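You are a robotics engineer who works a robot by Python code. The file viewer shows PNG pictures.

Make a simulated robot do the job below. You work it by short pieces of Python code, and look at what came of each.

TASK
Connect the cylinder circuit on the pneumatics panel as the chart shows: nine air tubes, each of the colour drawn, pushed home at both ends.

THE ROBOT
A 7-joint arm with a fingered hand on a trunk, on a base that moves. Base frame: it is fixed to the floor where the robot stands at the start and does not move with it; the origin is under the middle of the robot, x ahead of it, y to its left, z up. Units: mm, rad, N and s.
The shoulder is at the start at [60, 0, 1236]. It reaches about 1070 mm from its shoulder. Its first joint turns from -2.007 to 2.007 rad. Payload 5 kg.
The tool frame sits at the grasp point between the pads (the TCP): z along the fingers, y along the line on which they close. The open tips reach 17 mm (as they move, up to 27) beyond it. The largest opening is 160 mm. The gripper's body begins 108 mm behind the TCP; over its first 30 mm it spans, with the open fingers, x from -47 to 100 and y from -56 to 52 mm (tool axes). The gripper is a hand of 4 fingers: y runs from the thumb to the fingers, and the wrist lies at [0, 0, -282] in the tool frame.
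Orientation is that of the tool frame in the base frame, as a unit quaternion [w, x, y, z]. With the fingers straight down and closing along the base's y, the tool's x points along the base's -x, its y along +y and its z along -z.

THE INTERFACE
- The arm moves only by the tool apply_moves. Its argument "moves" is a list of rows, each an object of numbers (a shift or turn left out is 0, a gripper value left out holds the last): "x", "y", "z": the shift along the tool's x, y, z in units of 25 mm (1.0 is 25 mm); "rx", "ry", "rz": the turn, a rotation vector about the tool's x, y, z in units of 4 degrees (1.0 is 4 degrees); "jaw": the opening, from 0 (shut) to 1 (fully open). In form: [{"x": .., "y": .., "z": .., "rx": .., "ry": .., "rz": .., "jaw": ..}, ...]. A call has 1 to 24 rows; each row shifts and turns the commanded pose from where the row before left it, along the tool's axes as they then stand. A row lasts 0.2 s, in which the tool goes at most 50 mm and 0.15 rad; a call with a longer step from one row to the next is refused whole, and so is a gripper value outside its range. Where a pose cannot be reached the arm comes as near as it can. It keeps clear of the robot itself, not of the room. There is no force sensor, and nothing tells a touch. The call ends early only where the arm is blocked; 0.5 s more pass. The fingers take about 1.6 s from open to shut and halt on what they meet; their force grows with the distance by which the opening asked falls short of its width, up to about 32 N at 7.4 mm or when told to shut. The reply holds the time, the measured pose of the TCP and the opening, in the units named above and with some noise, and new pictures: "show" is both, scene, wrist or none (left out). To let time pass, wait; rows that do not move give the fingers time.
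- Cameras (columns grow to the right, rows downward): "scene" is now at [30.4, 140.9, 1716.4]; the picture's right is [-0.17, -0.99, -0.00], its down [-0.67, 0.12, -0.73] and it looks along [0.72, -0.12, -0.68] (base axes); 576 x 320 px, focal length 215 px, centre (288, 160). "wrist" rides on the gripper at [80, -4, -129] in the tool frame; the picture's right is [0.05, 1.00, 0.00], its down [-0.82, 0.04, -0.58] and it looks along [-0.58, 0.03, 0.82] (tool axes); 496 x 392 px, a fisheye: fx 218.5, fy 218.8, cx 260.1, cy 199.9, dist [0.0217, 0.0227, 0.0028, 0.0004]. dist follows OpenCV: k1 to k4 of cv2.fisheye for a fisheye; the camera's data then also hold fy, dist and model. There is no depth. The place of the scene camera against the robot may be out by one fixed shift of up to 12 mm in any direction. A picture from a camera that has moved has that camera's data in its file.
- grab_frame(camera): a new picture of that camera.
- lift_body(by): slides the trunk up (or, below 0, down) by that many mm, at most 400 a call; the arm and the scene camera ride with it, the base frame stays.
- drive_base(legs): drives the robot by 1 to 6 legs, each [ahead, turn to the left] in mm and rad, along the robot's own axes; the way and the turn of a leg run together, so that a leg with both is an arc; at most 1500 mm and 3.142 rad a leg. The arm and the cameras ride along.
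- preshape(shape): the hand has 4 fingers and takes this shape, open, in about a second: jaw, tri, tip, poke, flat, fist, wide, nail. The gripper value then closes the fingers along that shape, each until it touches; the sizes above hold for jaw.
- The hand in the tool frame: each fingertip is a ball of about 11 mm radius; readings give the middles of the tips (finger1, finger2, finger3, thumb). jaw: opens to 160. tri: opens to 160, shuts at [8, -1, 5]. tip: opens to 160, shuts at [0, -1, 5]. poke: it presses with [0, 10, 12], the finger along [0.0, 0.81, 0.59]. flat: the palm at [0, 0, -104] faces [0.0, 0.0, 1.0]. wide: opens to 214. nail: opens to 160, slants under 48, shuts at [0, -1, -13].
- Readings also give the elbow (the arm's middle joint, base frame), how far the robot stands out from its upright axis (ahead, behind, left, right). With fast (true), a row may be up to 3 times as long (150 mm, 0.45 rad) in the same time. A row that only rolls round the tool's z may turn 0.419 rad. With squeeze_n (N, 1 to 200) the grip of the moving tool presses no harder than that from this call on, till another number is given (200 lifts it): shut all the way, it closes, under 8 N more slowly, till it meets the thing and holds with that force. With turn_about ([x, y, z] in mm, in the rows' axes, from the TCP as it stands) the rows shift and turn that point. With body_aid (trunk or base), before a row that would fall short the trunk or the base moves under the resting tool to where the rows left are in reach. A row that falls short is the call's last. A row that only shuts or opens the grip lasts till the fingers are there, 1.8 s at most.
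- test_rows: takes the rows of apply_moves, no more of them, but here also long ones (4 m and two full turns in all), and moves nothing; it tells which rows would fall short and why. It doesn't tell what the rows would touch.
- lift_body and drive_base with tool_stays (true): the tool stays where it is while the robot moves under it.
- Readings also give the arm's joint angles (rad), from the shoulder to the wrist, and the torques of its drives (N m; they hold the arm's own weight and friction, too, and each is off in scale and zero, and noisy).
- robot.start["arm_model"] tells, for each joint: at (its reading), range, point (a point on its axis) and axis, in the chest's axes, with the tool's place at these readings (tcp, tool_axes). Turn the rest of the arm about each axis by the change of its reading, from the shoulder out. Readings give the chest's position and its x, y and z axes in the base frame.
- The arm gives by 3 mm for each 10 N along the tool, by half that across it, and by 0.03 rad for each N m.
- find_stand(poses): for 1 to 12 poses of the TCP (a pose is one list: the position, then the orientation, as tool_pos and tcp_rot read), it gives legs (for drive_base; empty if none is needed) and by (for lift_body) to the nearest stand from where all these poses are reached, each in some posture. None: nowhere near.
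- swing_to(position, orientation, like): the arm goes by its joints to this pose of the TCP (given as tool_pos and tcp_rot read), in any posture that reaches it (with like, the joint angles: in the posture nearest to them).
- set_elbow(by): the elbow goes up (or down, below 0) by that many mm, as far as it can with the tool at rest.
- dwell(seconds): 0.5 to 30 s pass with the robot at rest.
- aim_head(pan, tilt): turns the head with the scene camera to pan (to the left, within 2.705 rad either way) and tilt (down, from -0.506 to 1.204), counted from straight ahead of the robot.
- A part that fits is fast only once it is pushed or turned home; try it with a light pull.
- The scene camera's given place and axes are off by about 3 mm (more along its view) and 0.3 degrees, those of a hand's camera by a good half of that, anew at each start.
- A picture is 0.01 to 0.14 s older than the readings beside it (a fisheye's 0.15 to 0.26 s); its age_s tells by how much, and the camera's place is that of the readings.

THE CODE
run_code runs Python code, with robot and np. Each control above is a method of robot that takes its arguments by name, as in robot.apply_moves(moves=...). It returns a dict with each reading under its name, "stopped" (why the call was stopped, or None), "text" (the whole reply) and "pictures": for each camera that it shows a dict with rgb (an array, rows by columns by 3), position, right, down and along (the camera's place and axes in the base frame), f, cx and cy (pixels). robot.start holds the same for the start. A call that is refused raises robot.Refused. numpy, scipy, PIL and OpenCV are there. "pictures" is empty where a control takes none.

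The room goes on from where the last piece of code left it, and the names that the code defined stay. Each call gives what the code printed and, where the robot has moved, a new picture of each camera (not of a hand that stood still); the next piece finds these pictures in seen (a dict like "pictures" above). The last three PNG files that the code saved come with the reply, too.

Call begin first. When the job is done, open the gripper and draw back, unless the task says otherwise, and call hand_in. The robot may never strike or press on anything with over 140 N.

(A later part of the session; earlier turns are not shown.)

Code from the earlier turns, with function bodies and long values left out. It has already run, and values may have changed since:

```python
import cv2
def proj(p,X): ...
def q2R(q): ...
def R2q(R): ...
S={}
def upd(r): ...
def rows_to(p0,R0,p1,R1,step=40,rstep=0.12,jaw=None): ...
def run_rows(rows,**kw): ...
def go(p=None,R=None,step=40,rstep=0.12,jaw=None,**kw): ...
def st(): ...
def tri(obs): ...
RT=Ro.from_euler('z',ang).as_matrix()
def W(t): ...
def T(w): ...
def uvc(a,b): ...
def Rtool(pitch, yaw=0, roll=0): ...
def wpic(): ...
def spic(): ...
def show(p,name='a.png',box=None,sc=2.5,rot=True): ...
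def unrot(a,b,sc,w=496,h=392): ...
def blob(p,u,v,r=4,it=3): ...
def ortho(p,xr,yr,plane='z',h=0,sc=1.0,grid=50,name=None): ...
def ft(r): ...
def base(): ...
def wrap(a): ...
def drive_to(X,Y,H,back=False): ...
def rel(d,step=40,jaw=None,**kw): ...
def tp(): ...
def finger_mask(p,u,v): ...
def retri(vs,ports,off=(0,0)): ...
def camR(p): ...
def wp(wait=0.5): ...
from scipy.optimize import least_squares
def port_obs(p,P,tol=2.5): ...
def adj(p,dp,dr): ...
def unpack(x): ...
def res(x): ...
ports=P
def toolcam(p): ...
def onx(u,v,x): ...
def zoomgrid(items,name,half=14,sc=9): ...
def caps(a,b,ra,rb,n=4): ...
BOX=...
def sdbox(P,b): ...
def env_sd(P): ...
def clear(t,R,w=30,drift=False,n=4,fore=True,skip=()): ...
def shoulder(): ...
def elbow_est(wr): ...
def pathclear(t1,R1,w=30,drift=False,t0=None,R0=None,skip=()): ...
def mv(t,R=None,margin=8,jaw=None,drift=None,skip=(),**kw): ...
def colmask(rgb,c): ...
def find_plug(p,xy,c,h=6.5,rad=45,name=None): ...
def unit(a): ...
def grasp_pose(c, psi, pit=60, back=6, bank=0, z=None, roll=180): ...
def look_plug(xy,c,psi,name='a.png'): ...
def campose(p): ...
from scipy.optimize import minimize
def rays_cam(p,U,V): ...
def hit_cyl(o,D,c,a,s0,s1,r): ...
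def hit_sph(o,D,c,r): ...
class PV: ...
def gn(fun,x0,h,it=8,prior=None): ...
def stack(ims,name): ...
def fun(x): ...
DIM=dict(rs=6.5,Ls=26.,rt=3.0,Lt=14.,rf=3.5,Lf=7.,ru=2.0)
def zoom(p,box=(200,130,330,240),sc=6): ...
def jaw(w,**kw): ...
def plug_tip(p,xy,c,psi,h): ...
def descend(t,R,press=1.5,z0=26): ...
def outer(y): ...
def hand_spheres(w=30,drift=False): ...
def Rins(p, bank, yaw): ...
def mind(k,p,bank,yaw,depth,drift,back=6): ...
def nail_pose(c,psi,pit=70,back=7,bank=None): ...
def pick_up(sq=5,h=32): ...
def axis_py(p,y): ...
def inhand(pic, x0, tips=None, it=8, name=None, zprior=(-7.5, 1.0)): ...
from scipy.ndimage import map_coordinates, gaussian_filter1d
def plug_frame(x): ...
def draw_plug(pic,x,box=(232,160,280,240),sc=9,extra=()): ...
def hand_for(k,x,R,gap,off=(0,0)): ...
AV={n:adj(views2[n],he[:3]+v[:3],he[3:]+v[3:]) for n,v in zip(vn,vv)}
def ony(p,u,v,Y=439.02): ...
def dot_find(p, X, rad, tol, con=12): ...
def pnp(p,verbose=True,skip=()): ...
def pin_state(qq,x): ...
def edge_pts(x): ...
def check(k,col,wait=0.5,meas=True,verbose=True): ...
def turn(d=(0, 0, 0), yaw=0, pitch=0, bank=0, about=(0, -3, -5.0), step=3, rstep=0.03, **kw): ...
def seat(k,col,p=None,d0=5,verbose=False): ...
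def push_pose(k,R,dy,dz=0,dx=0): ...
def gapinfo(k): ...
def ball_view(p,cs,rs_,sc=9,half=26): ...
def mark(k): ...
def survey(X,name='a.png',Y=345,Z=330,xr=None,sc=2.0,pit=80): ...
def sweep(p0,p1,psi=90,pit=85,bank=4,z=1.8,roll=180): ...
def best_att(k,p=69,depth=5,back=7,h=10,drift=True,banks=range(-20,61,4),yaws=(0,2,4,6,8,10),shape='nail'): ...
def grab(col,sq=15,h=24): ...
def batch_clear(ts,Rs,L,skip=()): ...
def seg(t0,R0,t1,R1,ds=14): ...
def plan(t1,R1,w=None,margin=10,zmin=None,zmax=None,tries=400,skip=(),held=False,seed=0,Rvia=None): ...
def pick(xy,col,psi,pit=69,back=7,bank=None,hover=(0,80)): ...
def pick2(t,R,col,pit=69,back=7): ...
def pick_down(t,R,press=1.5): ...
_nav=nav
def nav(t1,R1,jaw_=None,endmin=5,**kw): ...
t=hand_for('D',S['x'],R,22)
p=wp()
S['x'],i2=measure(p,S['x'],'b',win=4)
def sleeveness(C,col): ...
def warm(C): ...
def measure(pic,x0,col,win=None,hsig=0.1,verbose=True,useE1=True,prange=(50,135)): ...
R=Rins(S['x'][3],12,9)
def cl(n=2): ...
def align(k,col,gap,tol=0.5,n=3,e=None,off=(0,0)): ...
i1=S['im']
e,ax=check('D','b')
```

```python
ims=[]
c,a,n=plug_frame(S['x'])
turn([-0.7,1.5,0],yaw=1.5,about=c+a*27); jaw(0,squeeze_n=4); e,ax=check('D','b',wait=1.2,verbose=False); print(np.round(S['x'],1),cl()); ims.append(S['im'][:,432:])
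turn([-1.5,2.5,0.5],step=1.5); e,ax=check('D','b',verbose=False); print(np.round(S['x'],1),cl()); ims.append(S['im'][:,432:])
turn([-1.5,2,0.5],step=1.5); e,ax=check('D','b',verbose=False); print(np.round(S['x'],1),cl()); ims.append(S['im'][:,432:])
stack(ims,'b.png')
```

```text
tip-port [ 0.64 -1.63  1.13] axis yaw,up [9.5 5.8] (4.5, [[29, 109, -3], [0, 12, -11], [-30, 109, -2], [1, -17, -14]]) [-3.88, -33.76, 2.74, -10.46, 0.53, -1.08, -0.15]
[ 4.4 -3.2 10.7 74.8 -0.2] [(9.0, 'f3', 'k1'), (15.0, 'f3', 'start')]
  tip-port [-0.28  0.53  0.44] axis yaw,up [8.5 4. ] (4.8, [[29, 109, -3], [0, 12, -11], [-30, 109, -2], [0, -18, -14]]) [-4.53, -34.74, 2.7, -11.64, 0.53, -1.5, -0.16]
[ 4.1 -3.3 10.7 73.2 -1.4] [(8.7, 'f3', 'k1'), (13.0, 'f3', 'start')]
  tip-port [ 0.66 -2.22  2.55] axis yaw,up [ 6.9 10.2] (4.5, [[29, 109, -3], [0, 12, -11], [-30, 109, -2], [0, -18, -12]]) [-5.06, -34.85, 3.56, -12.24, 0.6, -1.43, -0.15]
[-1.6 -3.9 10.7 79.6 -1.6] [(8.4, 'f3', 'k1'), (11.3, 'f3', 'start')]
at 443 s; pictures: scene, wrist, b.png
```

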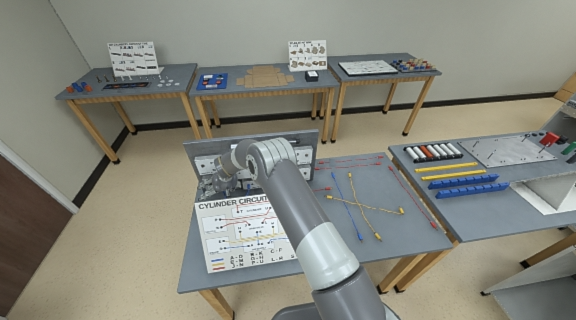

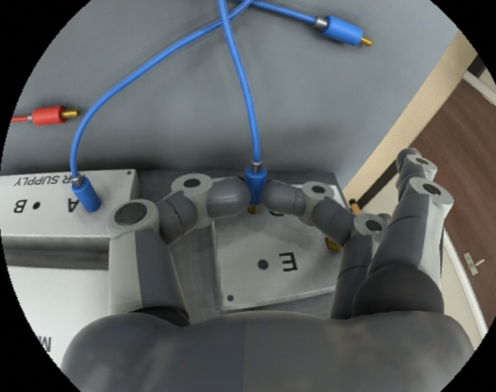

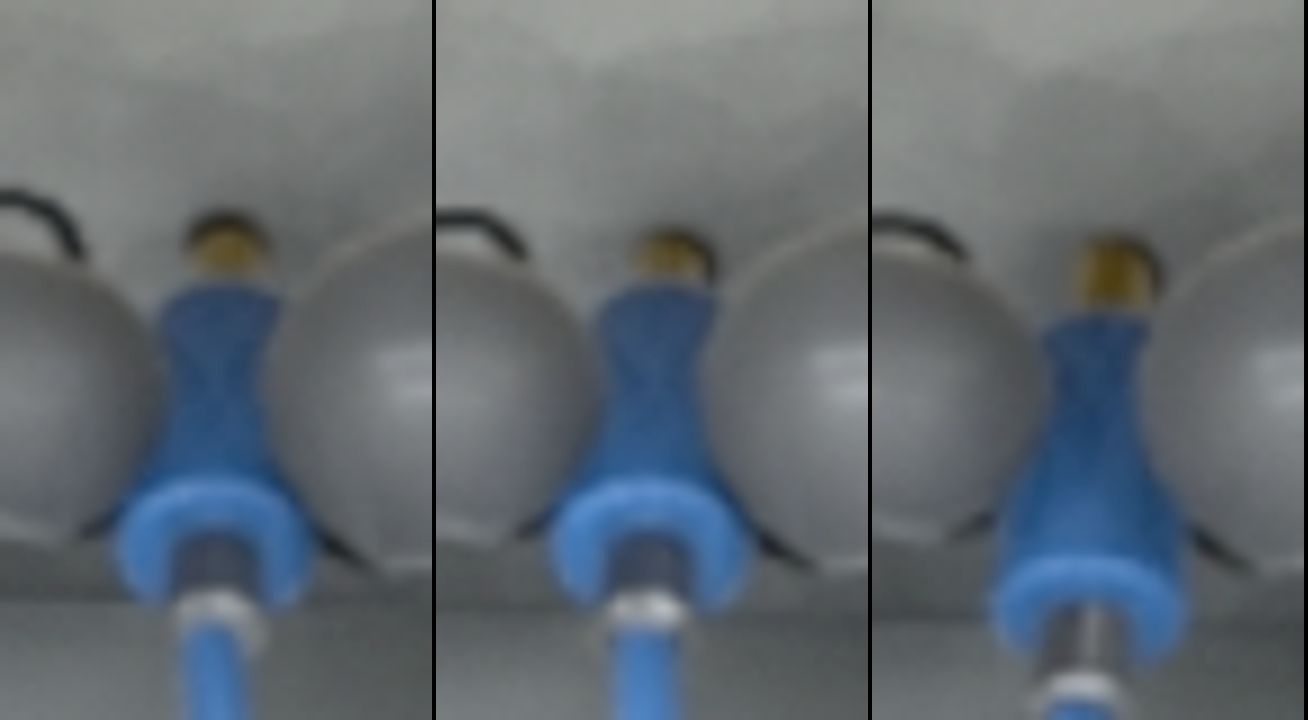

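```python
ims=[]
jaw(0,squeeze_n=8); e,ax=check('D','b',wait=1.2,verbose=False); print(np.round(S['x'],1),cl()); ims.append(zoom(S['pic'],box=(225,150,290,230),sc=7))
turn([0.8,0,3],step=1.5); e,ax=check('D','b',verbose=False); print(np.round(S['x'],1),cl()); ims.append(zoom(S['pic'],box=(225,150,290,230),sc=7))
stack(ims,'b.png')
```

```text
tip-port [ 0.77 -2.46  2.67] axis yaw,up [ 6.3 10.2] (3.2, [[29, 95, 4], [0, 12, -11], [-30, 95, 4], [0, -17, -14]]) [-5.44, -34.6, 3.68, -12.53, 0.65, -1.64, -0.07]
[-1.8 -3.6 10.7 79.7 -2.2] [(-2.4, 'f3', 'k1'), (4.3, 'f3', 'start')]
  tip-port [ 0.97 -2.97  2.81] axis yaw,up [7. 3.] (3.2, [[29, 95, 4], [0, 12, -11], [-30, 95, 4], [0, -17, -14]]) [-5.0, -35.38, 3.34, -12.82, 0.51, -1.85, -0.02]
[-1.5 -3.2 10.7 72.6 -3.1] [(-2.5, 'f3', 'k1'), (3.7, 'f3', 'start')]
at 446 s; pictures: scene, wrist, b.png
```

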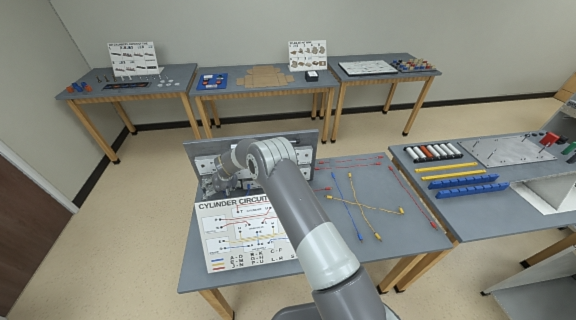

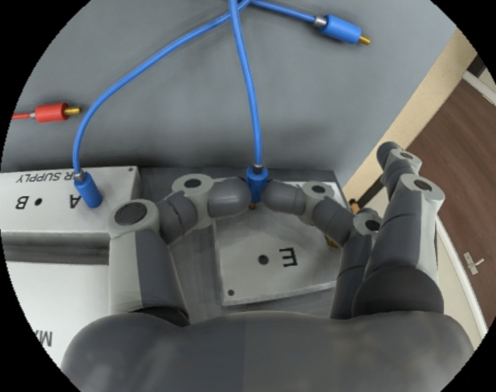

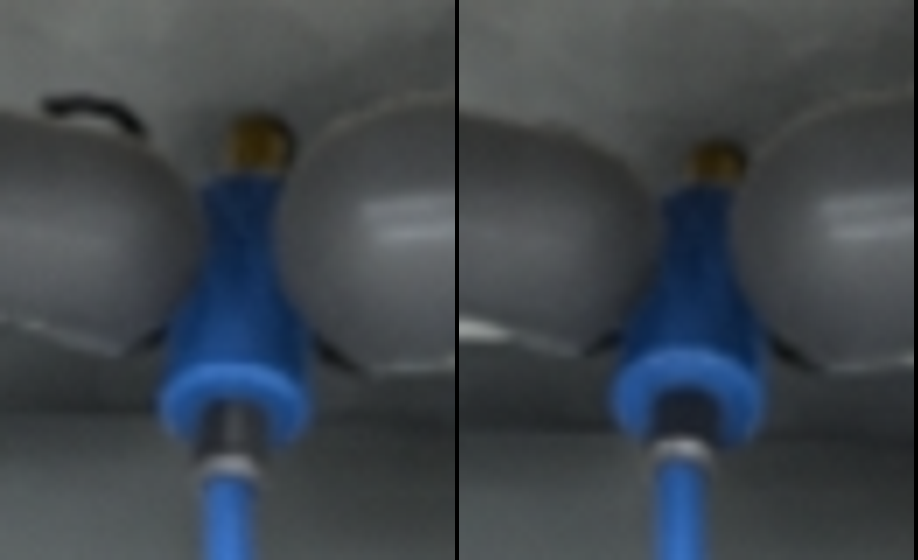

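```python
ims=[]
seat('D','b',S['pic'])
for d_,yw in(([-0.5,1.5,0],2.0),([-0.5,1.5,0],1.0)):
    turn(d_,yaw=yw,step=1.5); e,ax=check('D','b',verbose=False); print(np.round(S['x'],1),cl()); seat('D','b',S['pic']); ims.append(zoom(S['pic'],box=(225,150,290,230),sc=7))
stack(ims,'b.png')
```

```text
seat D depth 5.0 [2.1 4.4 7.9] view 40
  tip-port [ 0.86 -2.78  2.76] axis yaw,up [8.6 2.2] (3.8, [[29, 95, 4], [0, 12, -9], [-30, 95, 4], [0, -17, -14]]) [-6.33, -35.64, 4.76, -13.66, 0.71, -2.06, -0.13]
[-2.  -3.2 10.7 72.  -3.8] [(-1.2, 'f3', 'k1'), (6.4, 'f3', 'start')]
seat D depth -2.0 [ 0.9 -2.1 -1.3] view 41
  tip-port [ 0.54 -2.96  2.77] axis yaw,up [9.5 1.2] (4.4, [[29, 95, 4], [0, 12, -11], [-30, 95, 4], [1, -18, -14]]) [-5.96, -35.35, 3.74, -12.53, 0.65, -1.55, -0.12]
[-4.6 -3.8 10.7 70.9 -3.9] [(-1.0, 'f3', 'k1'), (5.7, 'f3', 'start')]
seat D depth -2.1 [ 0.8 -2.1 -2.4] view 42
at 449 s; pictures: scene, wrist, b.png
```

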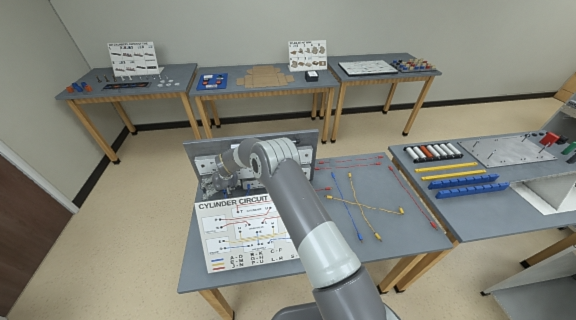

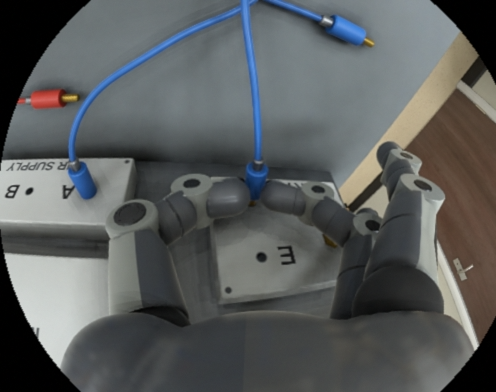

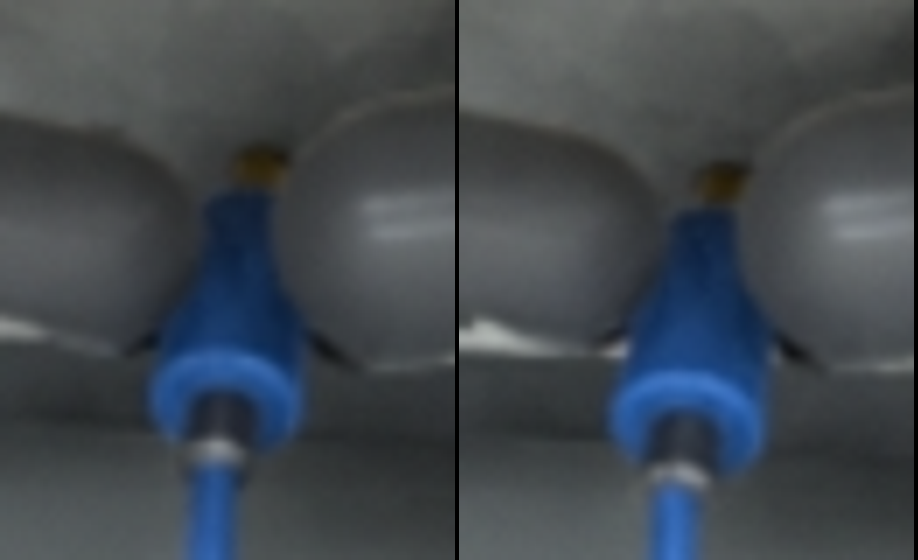

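```python
ims=[]
jaw(0,squeeze_n=5); robot.dwell(seconds=0.7)
for d_,yw in(([-1.7,0.3,0.3],-1.0),([-1.3,1.0,0],-1.0)):
    turn(d_,yaw=yw,step=1.0); e,ax=check('D','b',verbose=False); print(np.round(S['x'],1),cl()); seat('D','b',S['pic']); ims.append(zoom(S['pic'],box=(225,150,290,230),sc=7))
stack(ims,'b.png')
```

```text
tip-port [ 0.16 -3.78  3.34] axis yaw,up [9.4 1.7] (4.5, [[30, 99, 3], [0, 11, -10], [-30, 98, 2], [1, -18, -14]]) [-5.7, -35.2, 5.41, -12.99, 0.81, -1.86, -0.14]
[-6.1 -4.  10.7 71.2 -3.3] [(1.5, 'f3', 'k1'), (5.7, 'f3', 'start')]
seat D depth -0.2 [ 1.6 -0.7 -0.8] view 42
  tip-port [-2.71 -0.6  12.63] axis yaw,up [ 6.4 25.5] (4.5, [[30, 109, -3], [0, 12, -11], [-30, 108, -3], [0, -17, -14]]) [-4.22, -33.21, 2.78, -11.53, 0.51, -1.15, -0.23]
[-5.9 -3.8 10.7 94.9 -0.3] [(4.8, 'th', 'start'), (7.9, 'palm', 'main')]
seat D depth 2.6 [-0.3  2.6 -3. ] view 41
at 453 s; pictures: scene, wrist, b.png
```

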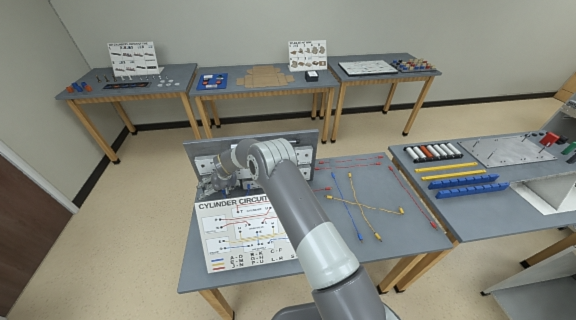

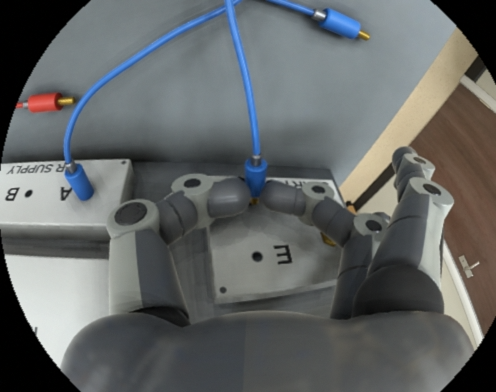

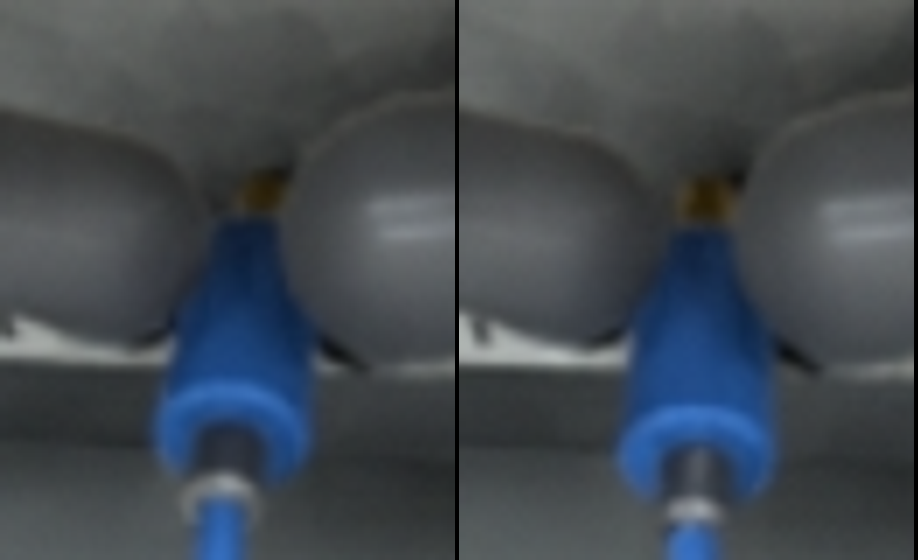

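```python
def setdown(xy,psi,pit=74,bank=5,lift=60):
    t,R=nail_pose(xy,psi,pit=pit,bank=bank,back=3); sk=('table','cbase')
    nav(t+[0,0,38],R,step=12,skip=sk); jaw(0,squeeze_n=2); robot.dwell(seconds=1); S['drift']=115
    mv(t+[0,0,3],R,step=4,skip=sk,margin=4); jaw(24); robot.dwell(seconds=0.5); S['drift']=False
    rel([0,0,lift],step=15)
jaw(0,squeeze_n=8); rel([0,-22,0],step=6)
setdown([165,372],100)
f=look_plug([165,372],'b',100)
```

```text
plug [169.1 367.3] 132.8 30.9 16.4
at 463 s; pictures: scene, wrist, a.png
```

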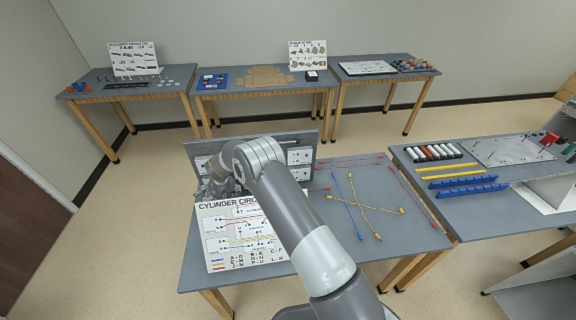

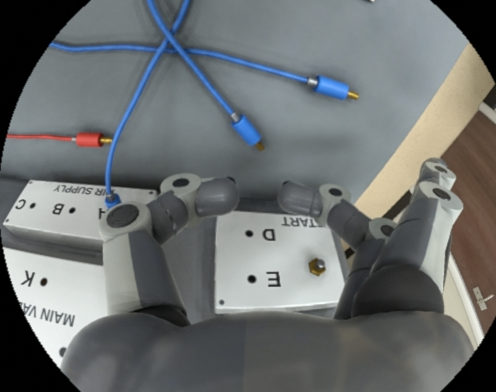

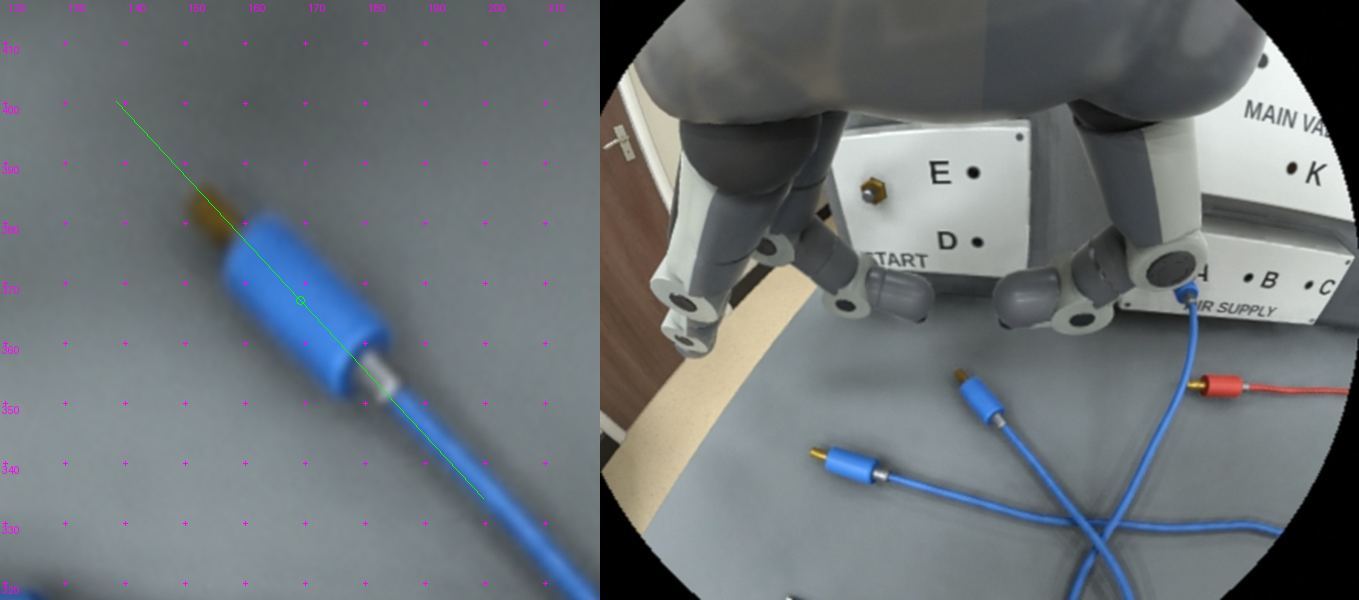

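```python
pk=wpic(); qk=pnp(pk,False)
a_=ortho(qk,(70,115),(75,120),plane='y',h=439,sc=9,grid=10); b_=ortho(AV['h'],(70,115),(75,120),plane='y',h=439,sc=9,grid=10)
print(T(qk['position']),T(AV['h']['position'])); stack([np.array(a_),np.array(b_)],'b.png')
```

```text
[192.834 264.227 164.953] [343.396 204.771 317.729]
at 463 s; pictures: b.png
```

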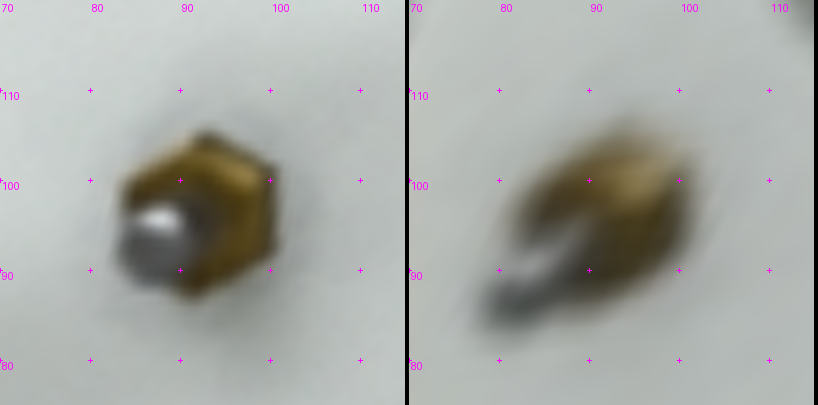

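```python
for k_,(x_,z_) in dict(k1=(93,97),k2=(93,222.5),k3=(580.6,97),k4=(580.6,222.5)).items():
    BOX[k_]=(x_-4.5,x_+4.5,427,440,z_-4.5,z_+4.5); BOX[k_+'n']=(x_-7.5,x_+7.5,435,440,z_-8.5,z_+8.5)
BOX.update(start=(66,185.5,439,470,37.5,131.7),thrL=(66,185.5,439,470,162.7,257.6),ret=(488.2,607.7,439,470,37.5,131.7),thrR=(488.2,607.7,439,470,162.7,257.6),air=(252.1,421.7,439,470,18.6,81.2),main=(221.8,451.8,439,470,105.5,209.2),cyl=(221.7,452,439,470,233.5,286))
def att_table(k,p=69,depth=4.5,back=9,h=10,drift=95,banks=np.arange(-30,100,3),yaws=(0,2,4,6,8,10),need=0.5):
    L,N=hand_spheres(5,drift); out=[]
    for yw in yaws:
        Rs=np.array([Rins(p,b,yw) for b in banks]); C=None
        for g in(-depth,22):
            ts=np.array([hand_for(k,[back,-3.3,h,p,0],R,g) for R in Rs]); c=batch_clear(ts,Rs,L); C=c if C is None else np.minimum(C,c)
        okb=banks[C>=need]
        if len(okb):
            segs=np.split(okb,np.nonzero(np.diff(okb)>3.1)[0]+1); out.append(f'y{yw}:'+','.join(f'{s[0]}..{s[-1]}' for s in segs))
    print(k,' '.join(out[:4]))
for k in 'DBCFKEGHMNJLRPUTS': att_table(k)
```

```text
D y0:54..54 y2:54..60 y4:54..63 y6:54..63
B y6:0..12,18..18 y8:-6..24 y10:-12..57
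C y8:18..24 y10:-15..-15,6..57
F y2:57..57 y4:54..63 y6:54..66 y8:12..18,51..66
K y4:69..69 y6:66..72 y8:-27..-21,60..99 y10:-30..99
E y6:21..21 y8:-12..9,18..27 y10:-30..81
G y6:-30..-30,54..57 y8:-30..-24,-12..-9,51..66 y10:-30..96
H y6:57..60 y8:-6..3,54..66 y10:-30..90
M y6:45..48 y8:42..51 y10:-30..99
N y0:57..99 y2:57..99 y4:57..99 y6:-30..-30,54..99
J y0:-21..-9 y2:-21..0,6..6 y4:-21..15 y6:-24..21
L y8:21..27 y10:-30..99
R y4:54..60 y6:54..63 y8:15..21,51..69 y10:-30..99
P y0:21..99 y2:21..99 y4:21..99 y6:21..99
U y0:45..99 y2:45..99 y4:45..99 y6:45..99
T y0:6..99 y2:6..99 y4:3..99 y6:3..99
S y6:81..90 y8:-12..-6,72..99 y10:-30..99
at 463 s; pictures: none, as the robot has not moved
```

```python
def pick2(t,R,col,pit=69,back=8.5):
    p=pick_down(t,R); x,im=measure(p,[back,-2,9,pit,0],col,prange=(pit-5,pit+6))
    d=x[0]-back
    if abs(d)>1.5:
        a=RT.T@R@axis_py(pit,0); rel([0,0,4]); rel(a*d); rel([0,0,-4],step=2); p=wp(); x,im=measure(p,x,col,prange=(pit-5,pit+6))
    S['pre']=p; S['x']=x; S['im']=im
def pick(xy,col,psi,pit=69,back=8.5,bank=None,hover=(0,70),**kw):
    t,R=nail_pose(xy,psi,pit,back,bank)
    nav(t+unit(psi)*hover[0]+[0,0,hover[1]],R,jaw_=24,**kw)
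    f=look_plug(xy,col,psi); S['f']=f
    t,R=nail_pose(f['c']-1.5*unit(f['ang'])[:2],f['ang'],pit,back,bank); pick2(t,R,col,pit,back)
def grab(col,sq=20,h=26):
    q=pick_up(h=h); S['drift']=True; jaw(0,squeeze_n=sq); q=wp(1.2); print(ft(S['r'])); S['h']=10.
    S['x'],im=measure(q,[S['x'][0],-3.3,10,S['x'][3],0],col); return im
pick([169,367],'b',133); i1=S['im']; i2=grab('b'); stack([i1,i2],'b.png')
```

```text
plug [168.  366.7] 135.4 30.3 15.0
down [ 1.2  0.2 -0.4] [-0.5  0.6  0.1] [-4.34, -30.82, 6.52, -8.83, 0.57, -0.74, 0.0]
plug in hand [ 8.4 -3.   9.  68.6 -2.4] res [ 0.4 -1.3 -2.   1.9] w 0.9 22.7
(471.7, 8.1, [[30, 120, -10], [0, 12, -12], [-30, 121, -11], [0, -19, -13]])
(473.9, 6.5, [[30, 117, -7], [0, 11, -11], [-31, 109, -5], [0, -18, -14]])
(475.8, 5.2, [[30, 97, 5], [0, 12, -12], [-30, 94, 4], [0, -18, -14]])
plug in hand [ 9.  -3.2 10.  69.7 -0.2] res [ 0.3 -0.9 -1.5  1.4] w 4.9 22.5
at 476 s; pictures: scene, wrist, a.png, b.png
```

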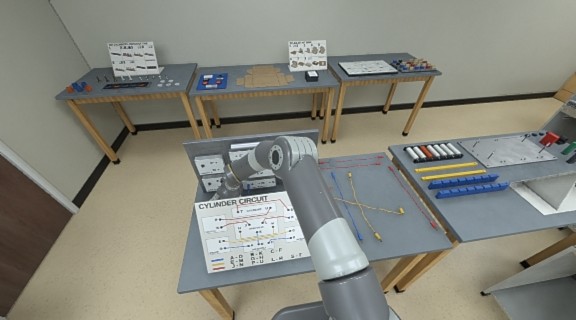

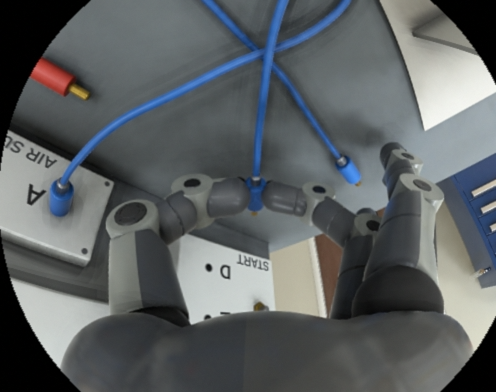

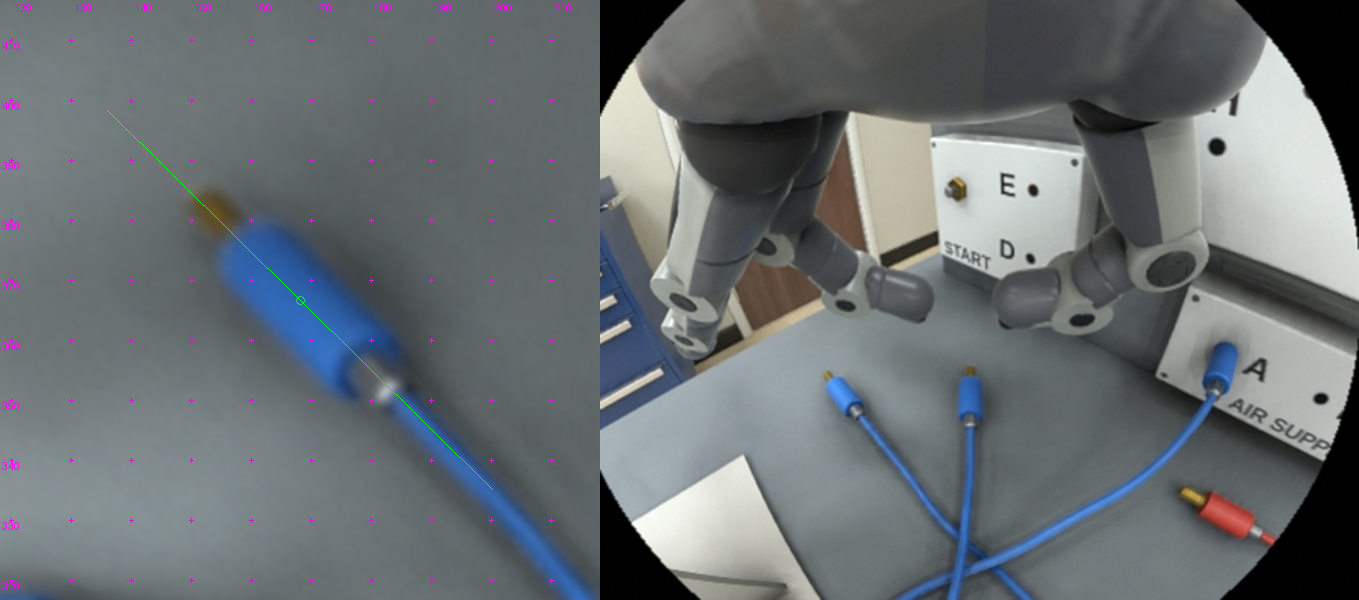

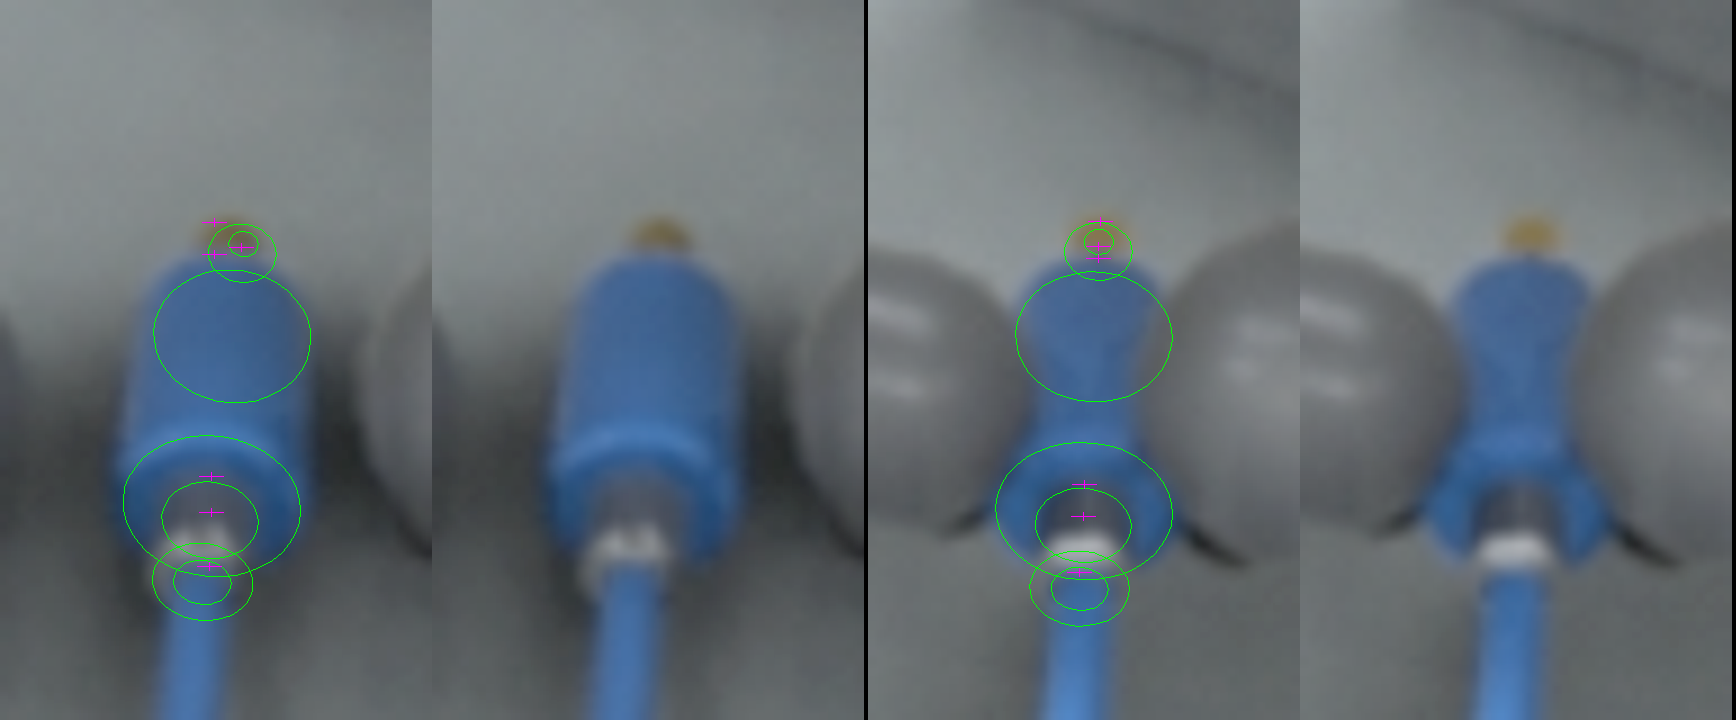

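```python
def square(k,col,bank,yaw,gap=20):
    # set the attitude from the measured in-hand pitch
    x=S['x']; R=Rins(x[3],bank,yaw+x[4]*-1); nav(hand_for(k,x,R,gap),R,step=12,rstep=0.06,held=True,zmax=ports[k][2]+60); return check(k,col,verbose=False)
rel([0,0,35],step=10)
e,ax=square('D','b',57,3,24); print(S['x']); st()
e,ax=square('D','b',57,3,18); e,ax=align('D','b',8,e=e); stack([S['im']],'b.png')
```

```text
Traceback (most recent call last):
  File "code84", line 6, in <module>
    e,ax=square('D','b',57,3,24); print(S['x']); st()
         ~~~~~~^^^^^^^^^^^^^^^^^
  File "code84", line 4, in square
    x=S['x']; R=Rins(x[3],bank,yaw+x[4]*-1); nav(hand_for(k,x,R,gap),R,step=12,rstep=0.06,held=True,zmax=ports[k][2]+60); return check(k,col,verbose=False)
                                             ~~~^^^^^^^^^^^^^^^^^^^^^^^^^^^^^^^^^^^^^^^^^^^^^^^^^^^^^^^^^^^^^^^^^^^^^^^^
  File "code73", line 7, in nav
    if c[0]<endmin: raise RuntimeError(f'end pose not clear {c}')
                    ^^^^^^^^^^^^^^^^^^^^^^^^^^^^^^^^^^^^^^^^^^^^^
RuntimeError: end pose not clear (-5.3, 'fore', 'chart')
at 477 s; pictures: scene, wrist
```

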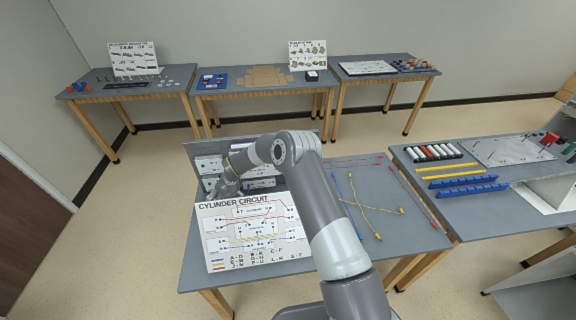

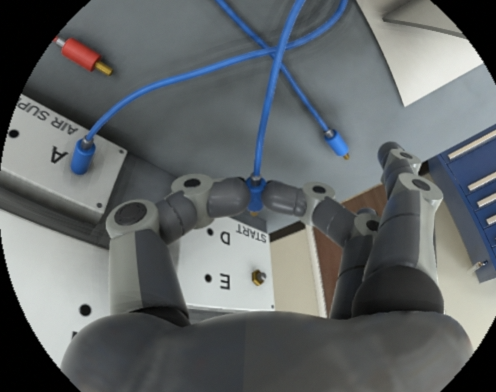

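```python
def att(k,depth=4,banks=range(-18,40,3),yaws=(6,7,8,9),x=None,drift=95):
    x=S['x'] if x is None else x; L,N=hand_spheres(5,drift); banks=np.array(banks)
    for yw in yaws:
        Rs=np.array([Rins(x[3],b,yw) for b in banks]); C=np.minimum(*[batch_clear(np.array([hand_for(k,x,R,g) for R in Rs]),Rs,L) for g in(-depth,20)])
        o=np.argsort(-C)[:4]; print(k,'yaw',yw,[(int(banks[i]),round(float(C[i]),1)) for i in o])
att('D')
```

```text
D yaw 6 [(-3, -0.2), (0, -0.2), (-6, -0.3), (3, -0.4)]
D yaw 7 [(-3, 0.9), (0, 0.9), (-6, 0.8), (3, 0.7)]
D yaw 8 [(-3, 2.1), (0, 2.1), (-6, 2.0), (3, 1.9)]
D yaw 9 [(-3, 3.4), (0, 3.4), (-6, 3.3), (3, 3.2)]
at 477 s; pictures: none, as the robot has not moved
```

```python
e,ax=square('D','b',1,6.5,24); print(S['x'])
e,ax=square('D','b',1,6.5,18); e,ax=align('D','b',8,e=e); stack([S['im']],'b.png')
```

```text
tip-port [ -1.75 -25.68  -0.79] axis yaw,up [6.4 0.2] (4.5, [[30, 95, 5], [0, 12, -11], [-30, 94, 5], [0, -17, -14]]) [-4.87, -33.64, -0.82, -10.48, 0.32, -1.02, -0.1]
[ 8.52  -3.194  9.998 69.711 -0.387]
  tip-port [  0.07 -17.95  -2.31] axis yaw,up [6.2 0.3] (4.5, [[30, 95, 5], [0, 12, -11], [-30, 94, 5], [0, -17, -14]]) [-3.53, -33.8, -0.81, -10.8, 0.32, -0.88, -0.03]
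  tip-port [ 0.05 -7.44  1.34] axis yaw,up [6.  2.1] (4.5, [[30, 95, 5], [0, 12, -11], [-30, 94, 5], [0, -17, -14]]) [-4.87, -34.24, -0.22, -12.45, 0.32, -0.96, -0.12]
  tip-port [-0.13 -7.55  0.48] axis yaw,up [6.  2.5] (4.5, [[30, 95, 5], [0, 12, -11], [-30, 94, 5], [0, -17, -14]]) [-4.1, -33.93, -1.75, -10.93, 0.36, -0.96, -0.12]
x [ 8.4 -3.2 10.  72.1 -0.7] [(10.7, 'f3', 'start'), (11.2, 'f3', 'k1')]
at 484 s; pictures: scene, wrist, b.png
```

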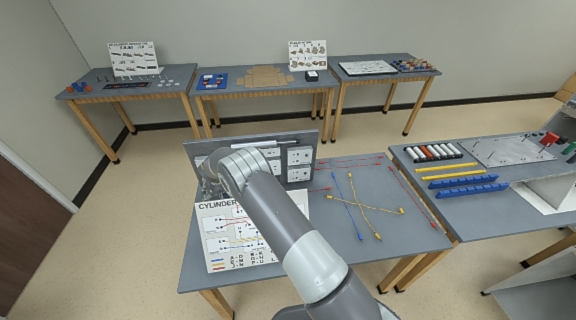

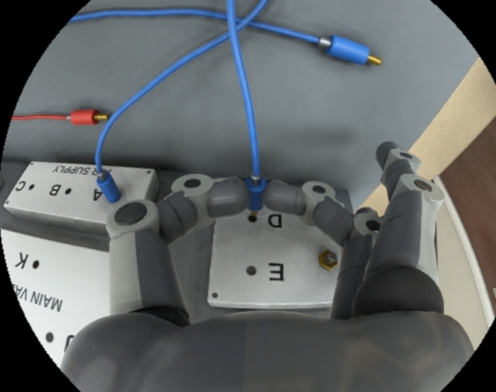

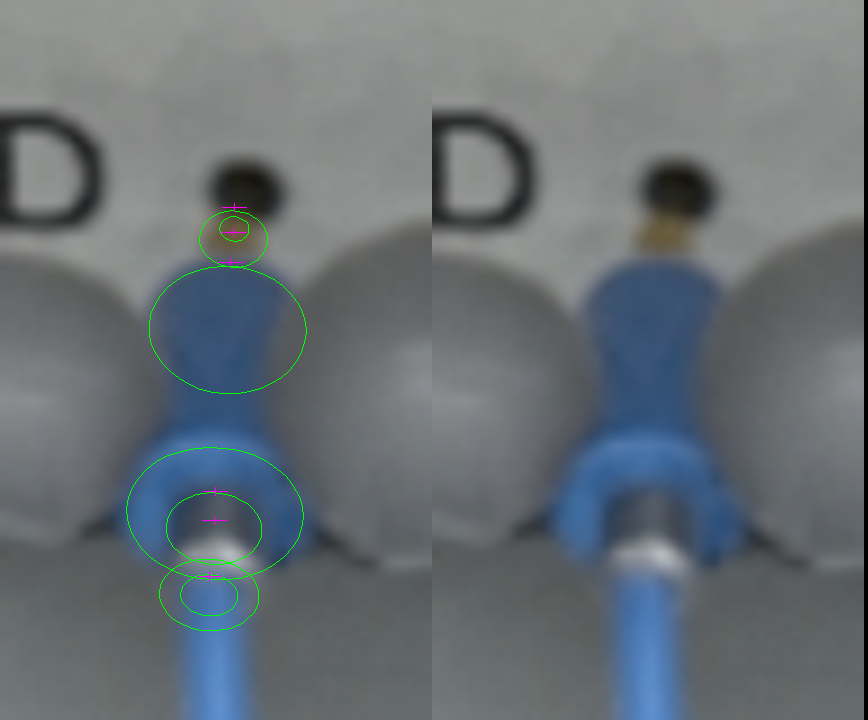

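```python
S['x']=np.array([8.5,-3.2,10,70,-0.5]); ims=[]
def step_in(k,col,d_,**kw):
    turn(d_,step=1.5,**kw); e,ax=check(k,col,meas=False,verbose=False); S['xm'],_=measure(S['pic'],S['x'],col,verbose=False,useE1=False); print('   ',np.round(S['xm'],1),cl(1)); return S['im'][:,432:] if 0 else S['im'][:,:432],e
for d_ in([0.1,6.5,0.7],[0,3,0],[-0.5,3,0]):
    im,e=step_in('D','b',d_); ims.append(im)
stack(ims,'b.png')
```

```text
tip-port [-0.42 -0.89 -0.48] axis yaw,up [6.2 0.4] (4.5, [[30, 95, 5], [0, 12, -11], [-30, 94, 5], [0, -17, -14]]) [-4.54, -34.29, -0.59, -11.83, 0.2, -0.89, 0.0]
    [ 8.5 -3.2 10.  71.2 -0.9] [(4.5, 'f3', 'start')]
  tip-port [ 0.06  2.03 -0.17] axis yaw,up [6.2 0.4] (4.2, [[30, 95, 5], [0, 12, -11], [-30, 94, 5], [0, -17, -14]]) [-4.53, -35.3, -0.63, -12.92, 0.28, -1.26, -0.13]
    [ 8.4 -3.2 10.  72.2 -0.2] [(1.8, 'f3', 'start')]
  tip-port [-0.69  3.97 -0.87] axis yaw,up [6.1 0.5] (3.7, [[30, 95, 5], [0, 12, -11], [-30, 94, 5], [0, -17, -14]]) [-4.5, -35.42, -1.56, -13.23, 0.06, -1.83, 0.0]
    [ 7.7 -3.6 10.  73.5 -0.6] [(0.7, 'f3', 'start')]
at 489 s; pictures: scene, wrist, b.png
```

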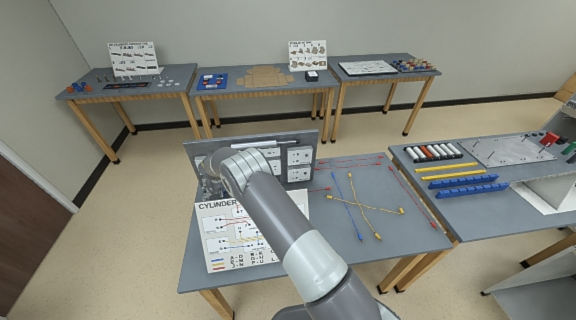

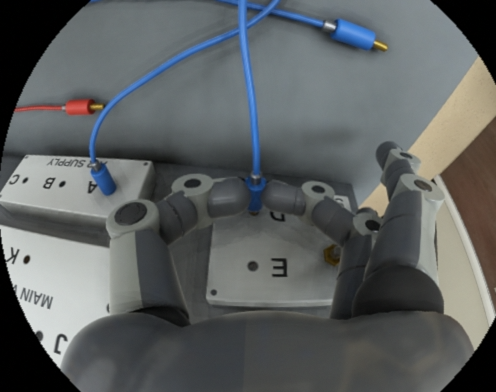

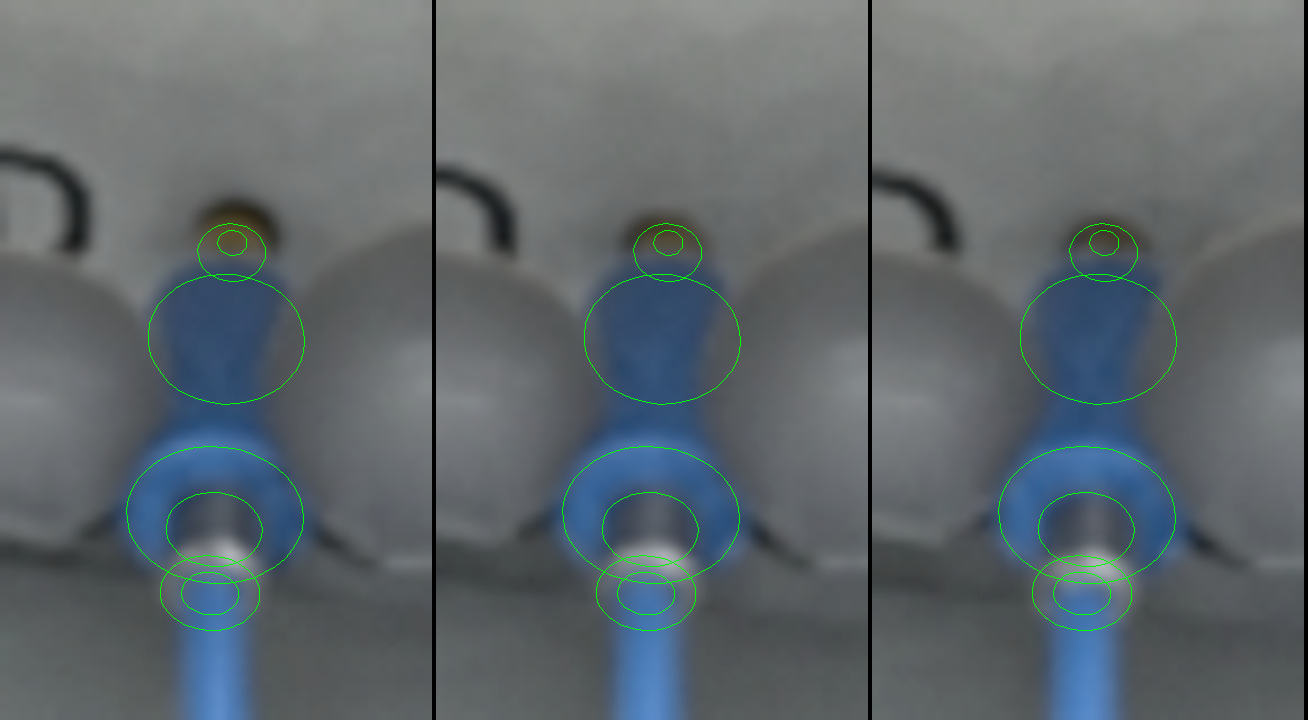

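```python
ims=[]
im,e=step_in('D','b',[-1.0,2.5,1.5],yaw=1.0); ims.append(im); seat('D','b',S['pic'])
jaw(22); S['drift']=False; wp(0.6); seat('D','b'); ims.append(S['im'])
turn([0,-8,26],step=6); stack(ims,'b.png')
```

```text
tip-port [-1.09  4.75  0.25] axis yaw,up [7.  0.2] (3.6, [[30, 95, 5], [0, 12, -11], [-30, 94, 5], [0, -17, -14]]) [-4.1, -37.19, -1.3, -15.44, -0.05, -2.43, -0.07]
    [ 7.9 -3.4 10.  71.7 -1.1] [(1.3, 'f3', 'start')]
seat D depth -2.1 [-2.  -2.1 -0.7] view 37
seat D depth 6.7 [5.2 7.4 6.2] view 38
at 494 s; pictures: scene, wrist, b.png
```

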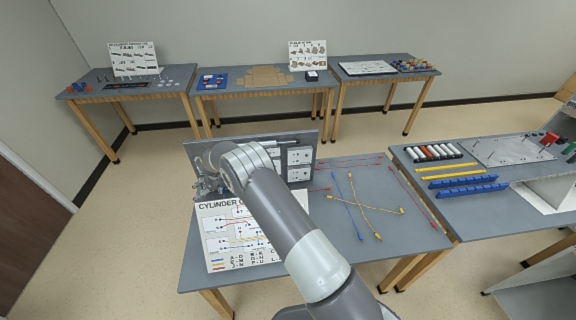

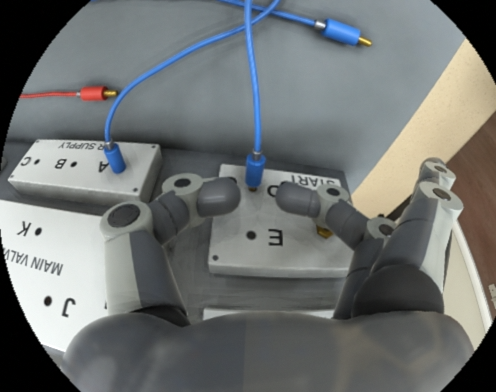

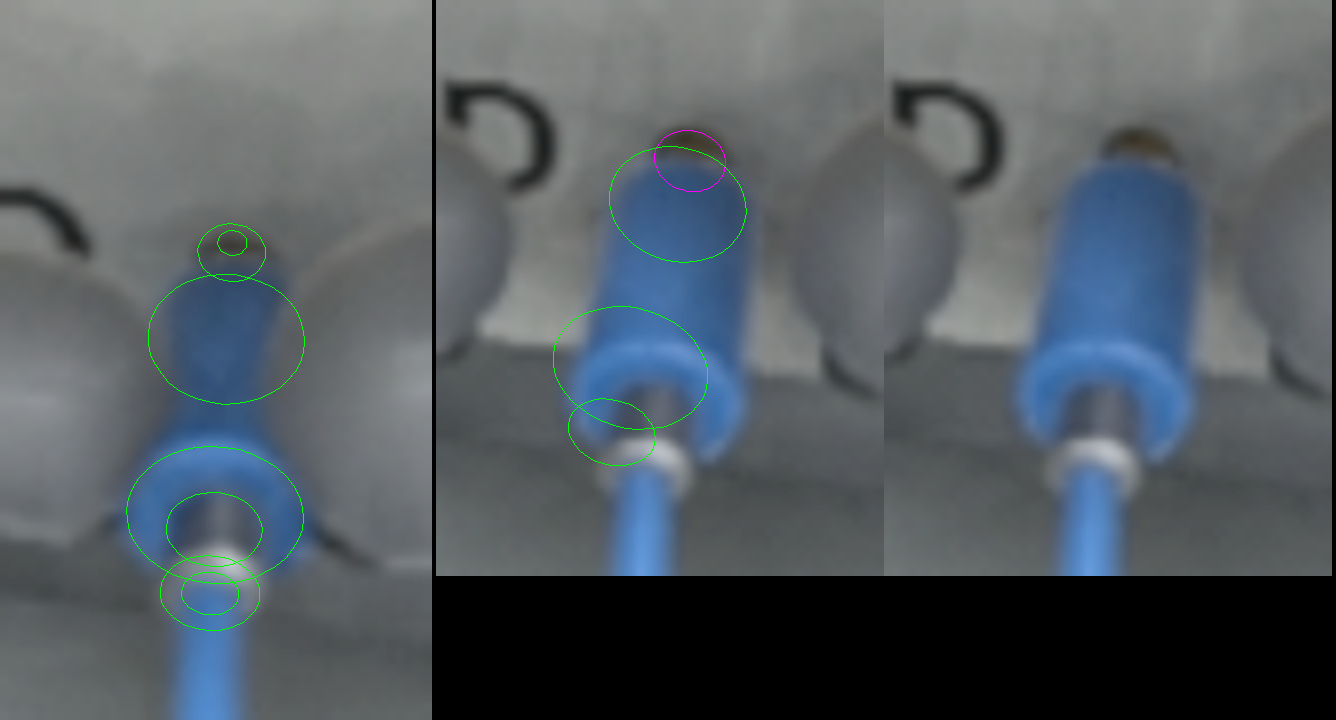

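```python
def wedge(k,col,pics,d0=4.5,dsig=1.5,show_=True):
    V=[]
    for p,qq in pics:
        v=PV(qq,W(ports[k]+[0,d0-27,-1]),RT[:,1],pad=9,ss=2); v.F=np.clip(sleeveness(v.I,col),0,1); V.append(v)
    def pose(z):
        a=np.array([-z[1],36.,-z[2]]); a/=np.linalg.norm(a); return W(ports[k]+a*(z[0]-27)),RT@a
    def model(v,z):
        c,a=pose(z); t1,_,_=hit_cyl(v.o,v.D,c,a,-13,13,6.6); t2,_,_=hit_cyl(v.o,v.D,c,a,-20,-13,3.5); t3,_,_=hit_cyl(v.o,v.D,c,a,-34,-20,2.1); t4,_,_=hit_cyl(v.o,v.D,c,a,13,27-z[0],3)
        j=np.argmin([np.full_like(t1,1e8),t1,t2,t3,t4],0); return v.down(np.array([0,1,0,.8,.6 if col=='y' else 0])[j],0.8)
    def cost(z):
        s=0
        for v in V:
            M=model(v,z)[v.m]; s+=1-np.corrcoef(M,v.F[v.m])[0,1]
        return s/len(V)+0.001*((z[0]-d0)/dsig)**2
    g=[(d0,a,b) for a in(-5,-2.5,0,2.5,5) for b in(-6,-3,0,3)]; z0=np.array(min(g,key=cost),float)
    so=minimize(cost,z0,method='Nelder-Mead',options=dict(initial_simplex=z0+np.vstack([np.zeros(3),np.eye(3)*1.5]),xatol=0.1,fatol=1e-4,maxfev=90)); z=so.x
    c,a=pose(z); ims=[]
    for v in V:
        lab,_=v.render(c,a,DIM); sz=(v.I.shape[1]*6,v.I.shape[0]*6); im=cv2.resize((255*(v.I/255)**0.7).astype(np.uint8),sz,interpolation=cv2.INTER_CUBIC); L=cv2.resize(lab.astype(np.uint8),sz,interpolation=cv2.INTER_NEAREST)
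        im[(L!=np.roll(L,1,0))|(L!=np.roll(L,1,1))]=(0,255,0); ims.append(im[::-1,::-1])
    S['wim']=ims; print('wedge',k,'d,dx,dz',np.round(z,1),'misfit',round(so.fun,2)); return z,so.fun
def shot(k):
    p=wp(); S['pic']=p; S['qq']=pnp(p,False,skip=(k,)); return p,S['qq']
def straddle(k,col,pit=62,bank=6,yaw=3,hi=None):
    P_=ports[k]; hi=np.array([0,-55,80]) if hi is None else np.array(hi)
    nav(P_+hi,Rins(70,bank,yaw),step=15); s1=shot(k)
    if S['r']['shape']!='tip':
        S['shape_model']='tip'; c=clear(T(S['p']),S['R'],160,False,n=1); S['shape_model']=None; assert c[0][0]>3,c
        upd(robot.preshape(shape='tip'))
    jaw(20,squeeze_n=200); R=Rins(pit,bank,yaw); up=RT.T@R@[-np.cos(np.radians(pit)),0,-np.sin(np.radians(pit))]
    nav(push_pose(k,R,-50)+up*26,R,step=12); s2=shot(k)
    z,m=wedge(k,col,[s1,s2]); S['z']=z; assert m<0.3,'plug not found'
    g=gapinfo(k); tgt=np.array([z[1]*1.2,z[0]-53.5,z[2]*1.25-0.3]); rel(tgt-g,step=6); s3=shot(k); g=gapinfo(k)
    if np.abs(g-tgt).max()>1.2: rel(tgt-g,step=3); s3=shot(k); g=gapinfo(k)
    print('gap',np.round(g,1),'want',np.round(tgt,1),cl(2)); S['tgt']=tgt
    return S['wim']+[zoom(s3[0],box=(215,140,305,235),sc=5)]
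ims=straddle('D','b'); stack(ims,'b.png')
```

```text
go err [1.303 2.798 0.692] 0.004
wedge D d,dx,dz [ 4.9  2.9 -2.7] misfit 0.03
gap [  3.4 -49.3  -4. ] want [  3.5 -48.6  -3.6] [(21.5, 'wrist', 'chart'), (35.2, 'f3', 'start')]
at 503 s; pictures: scene, wrist, b.png
```

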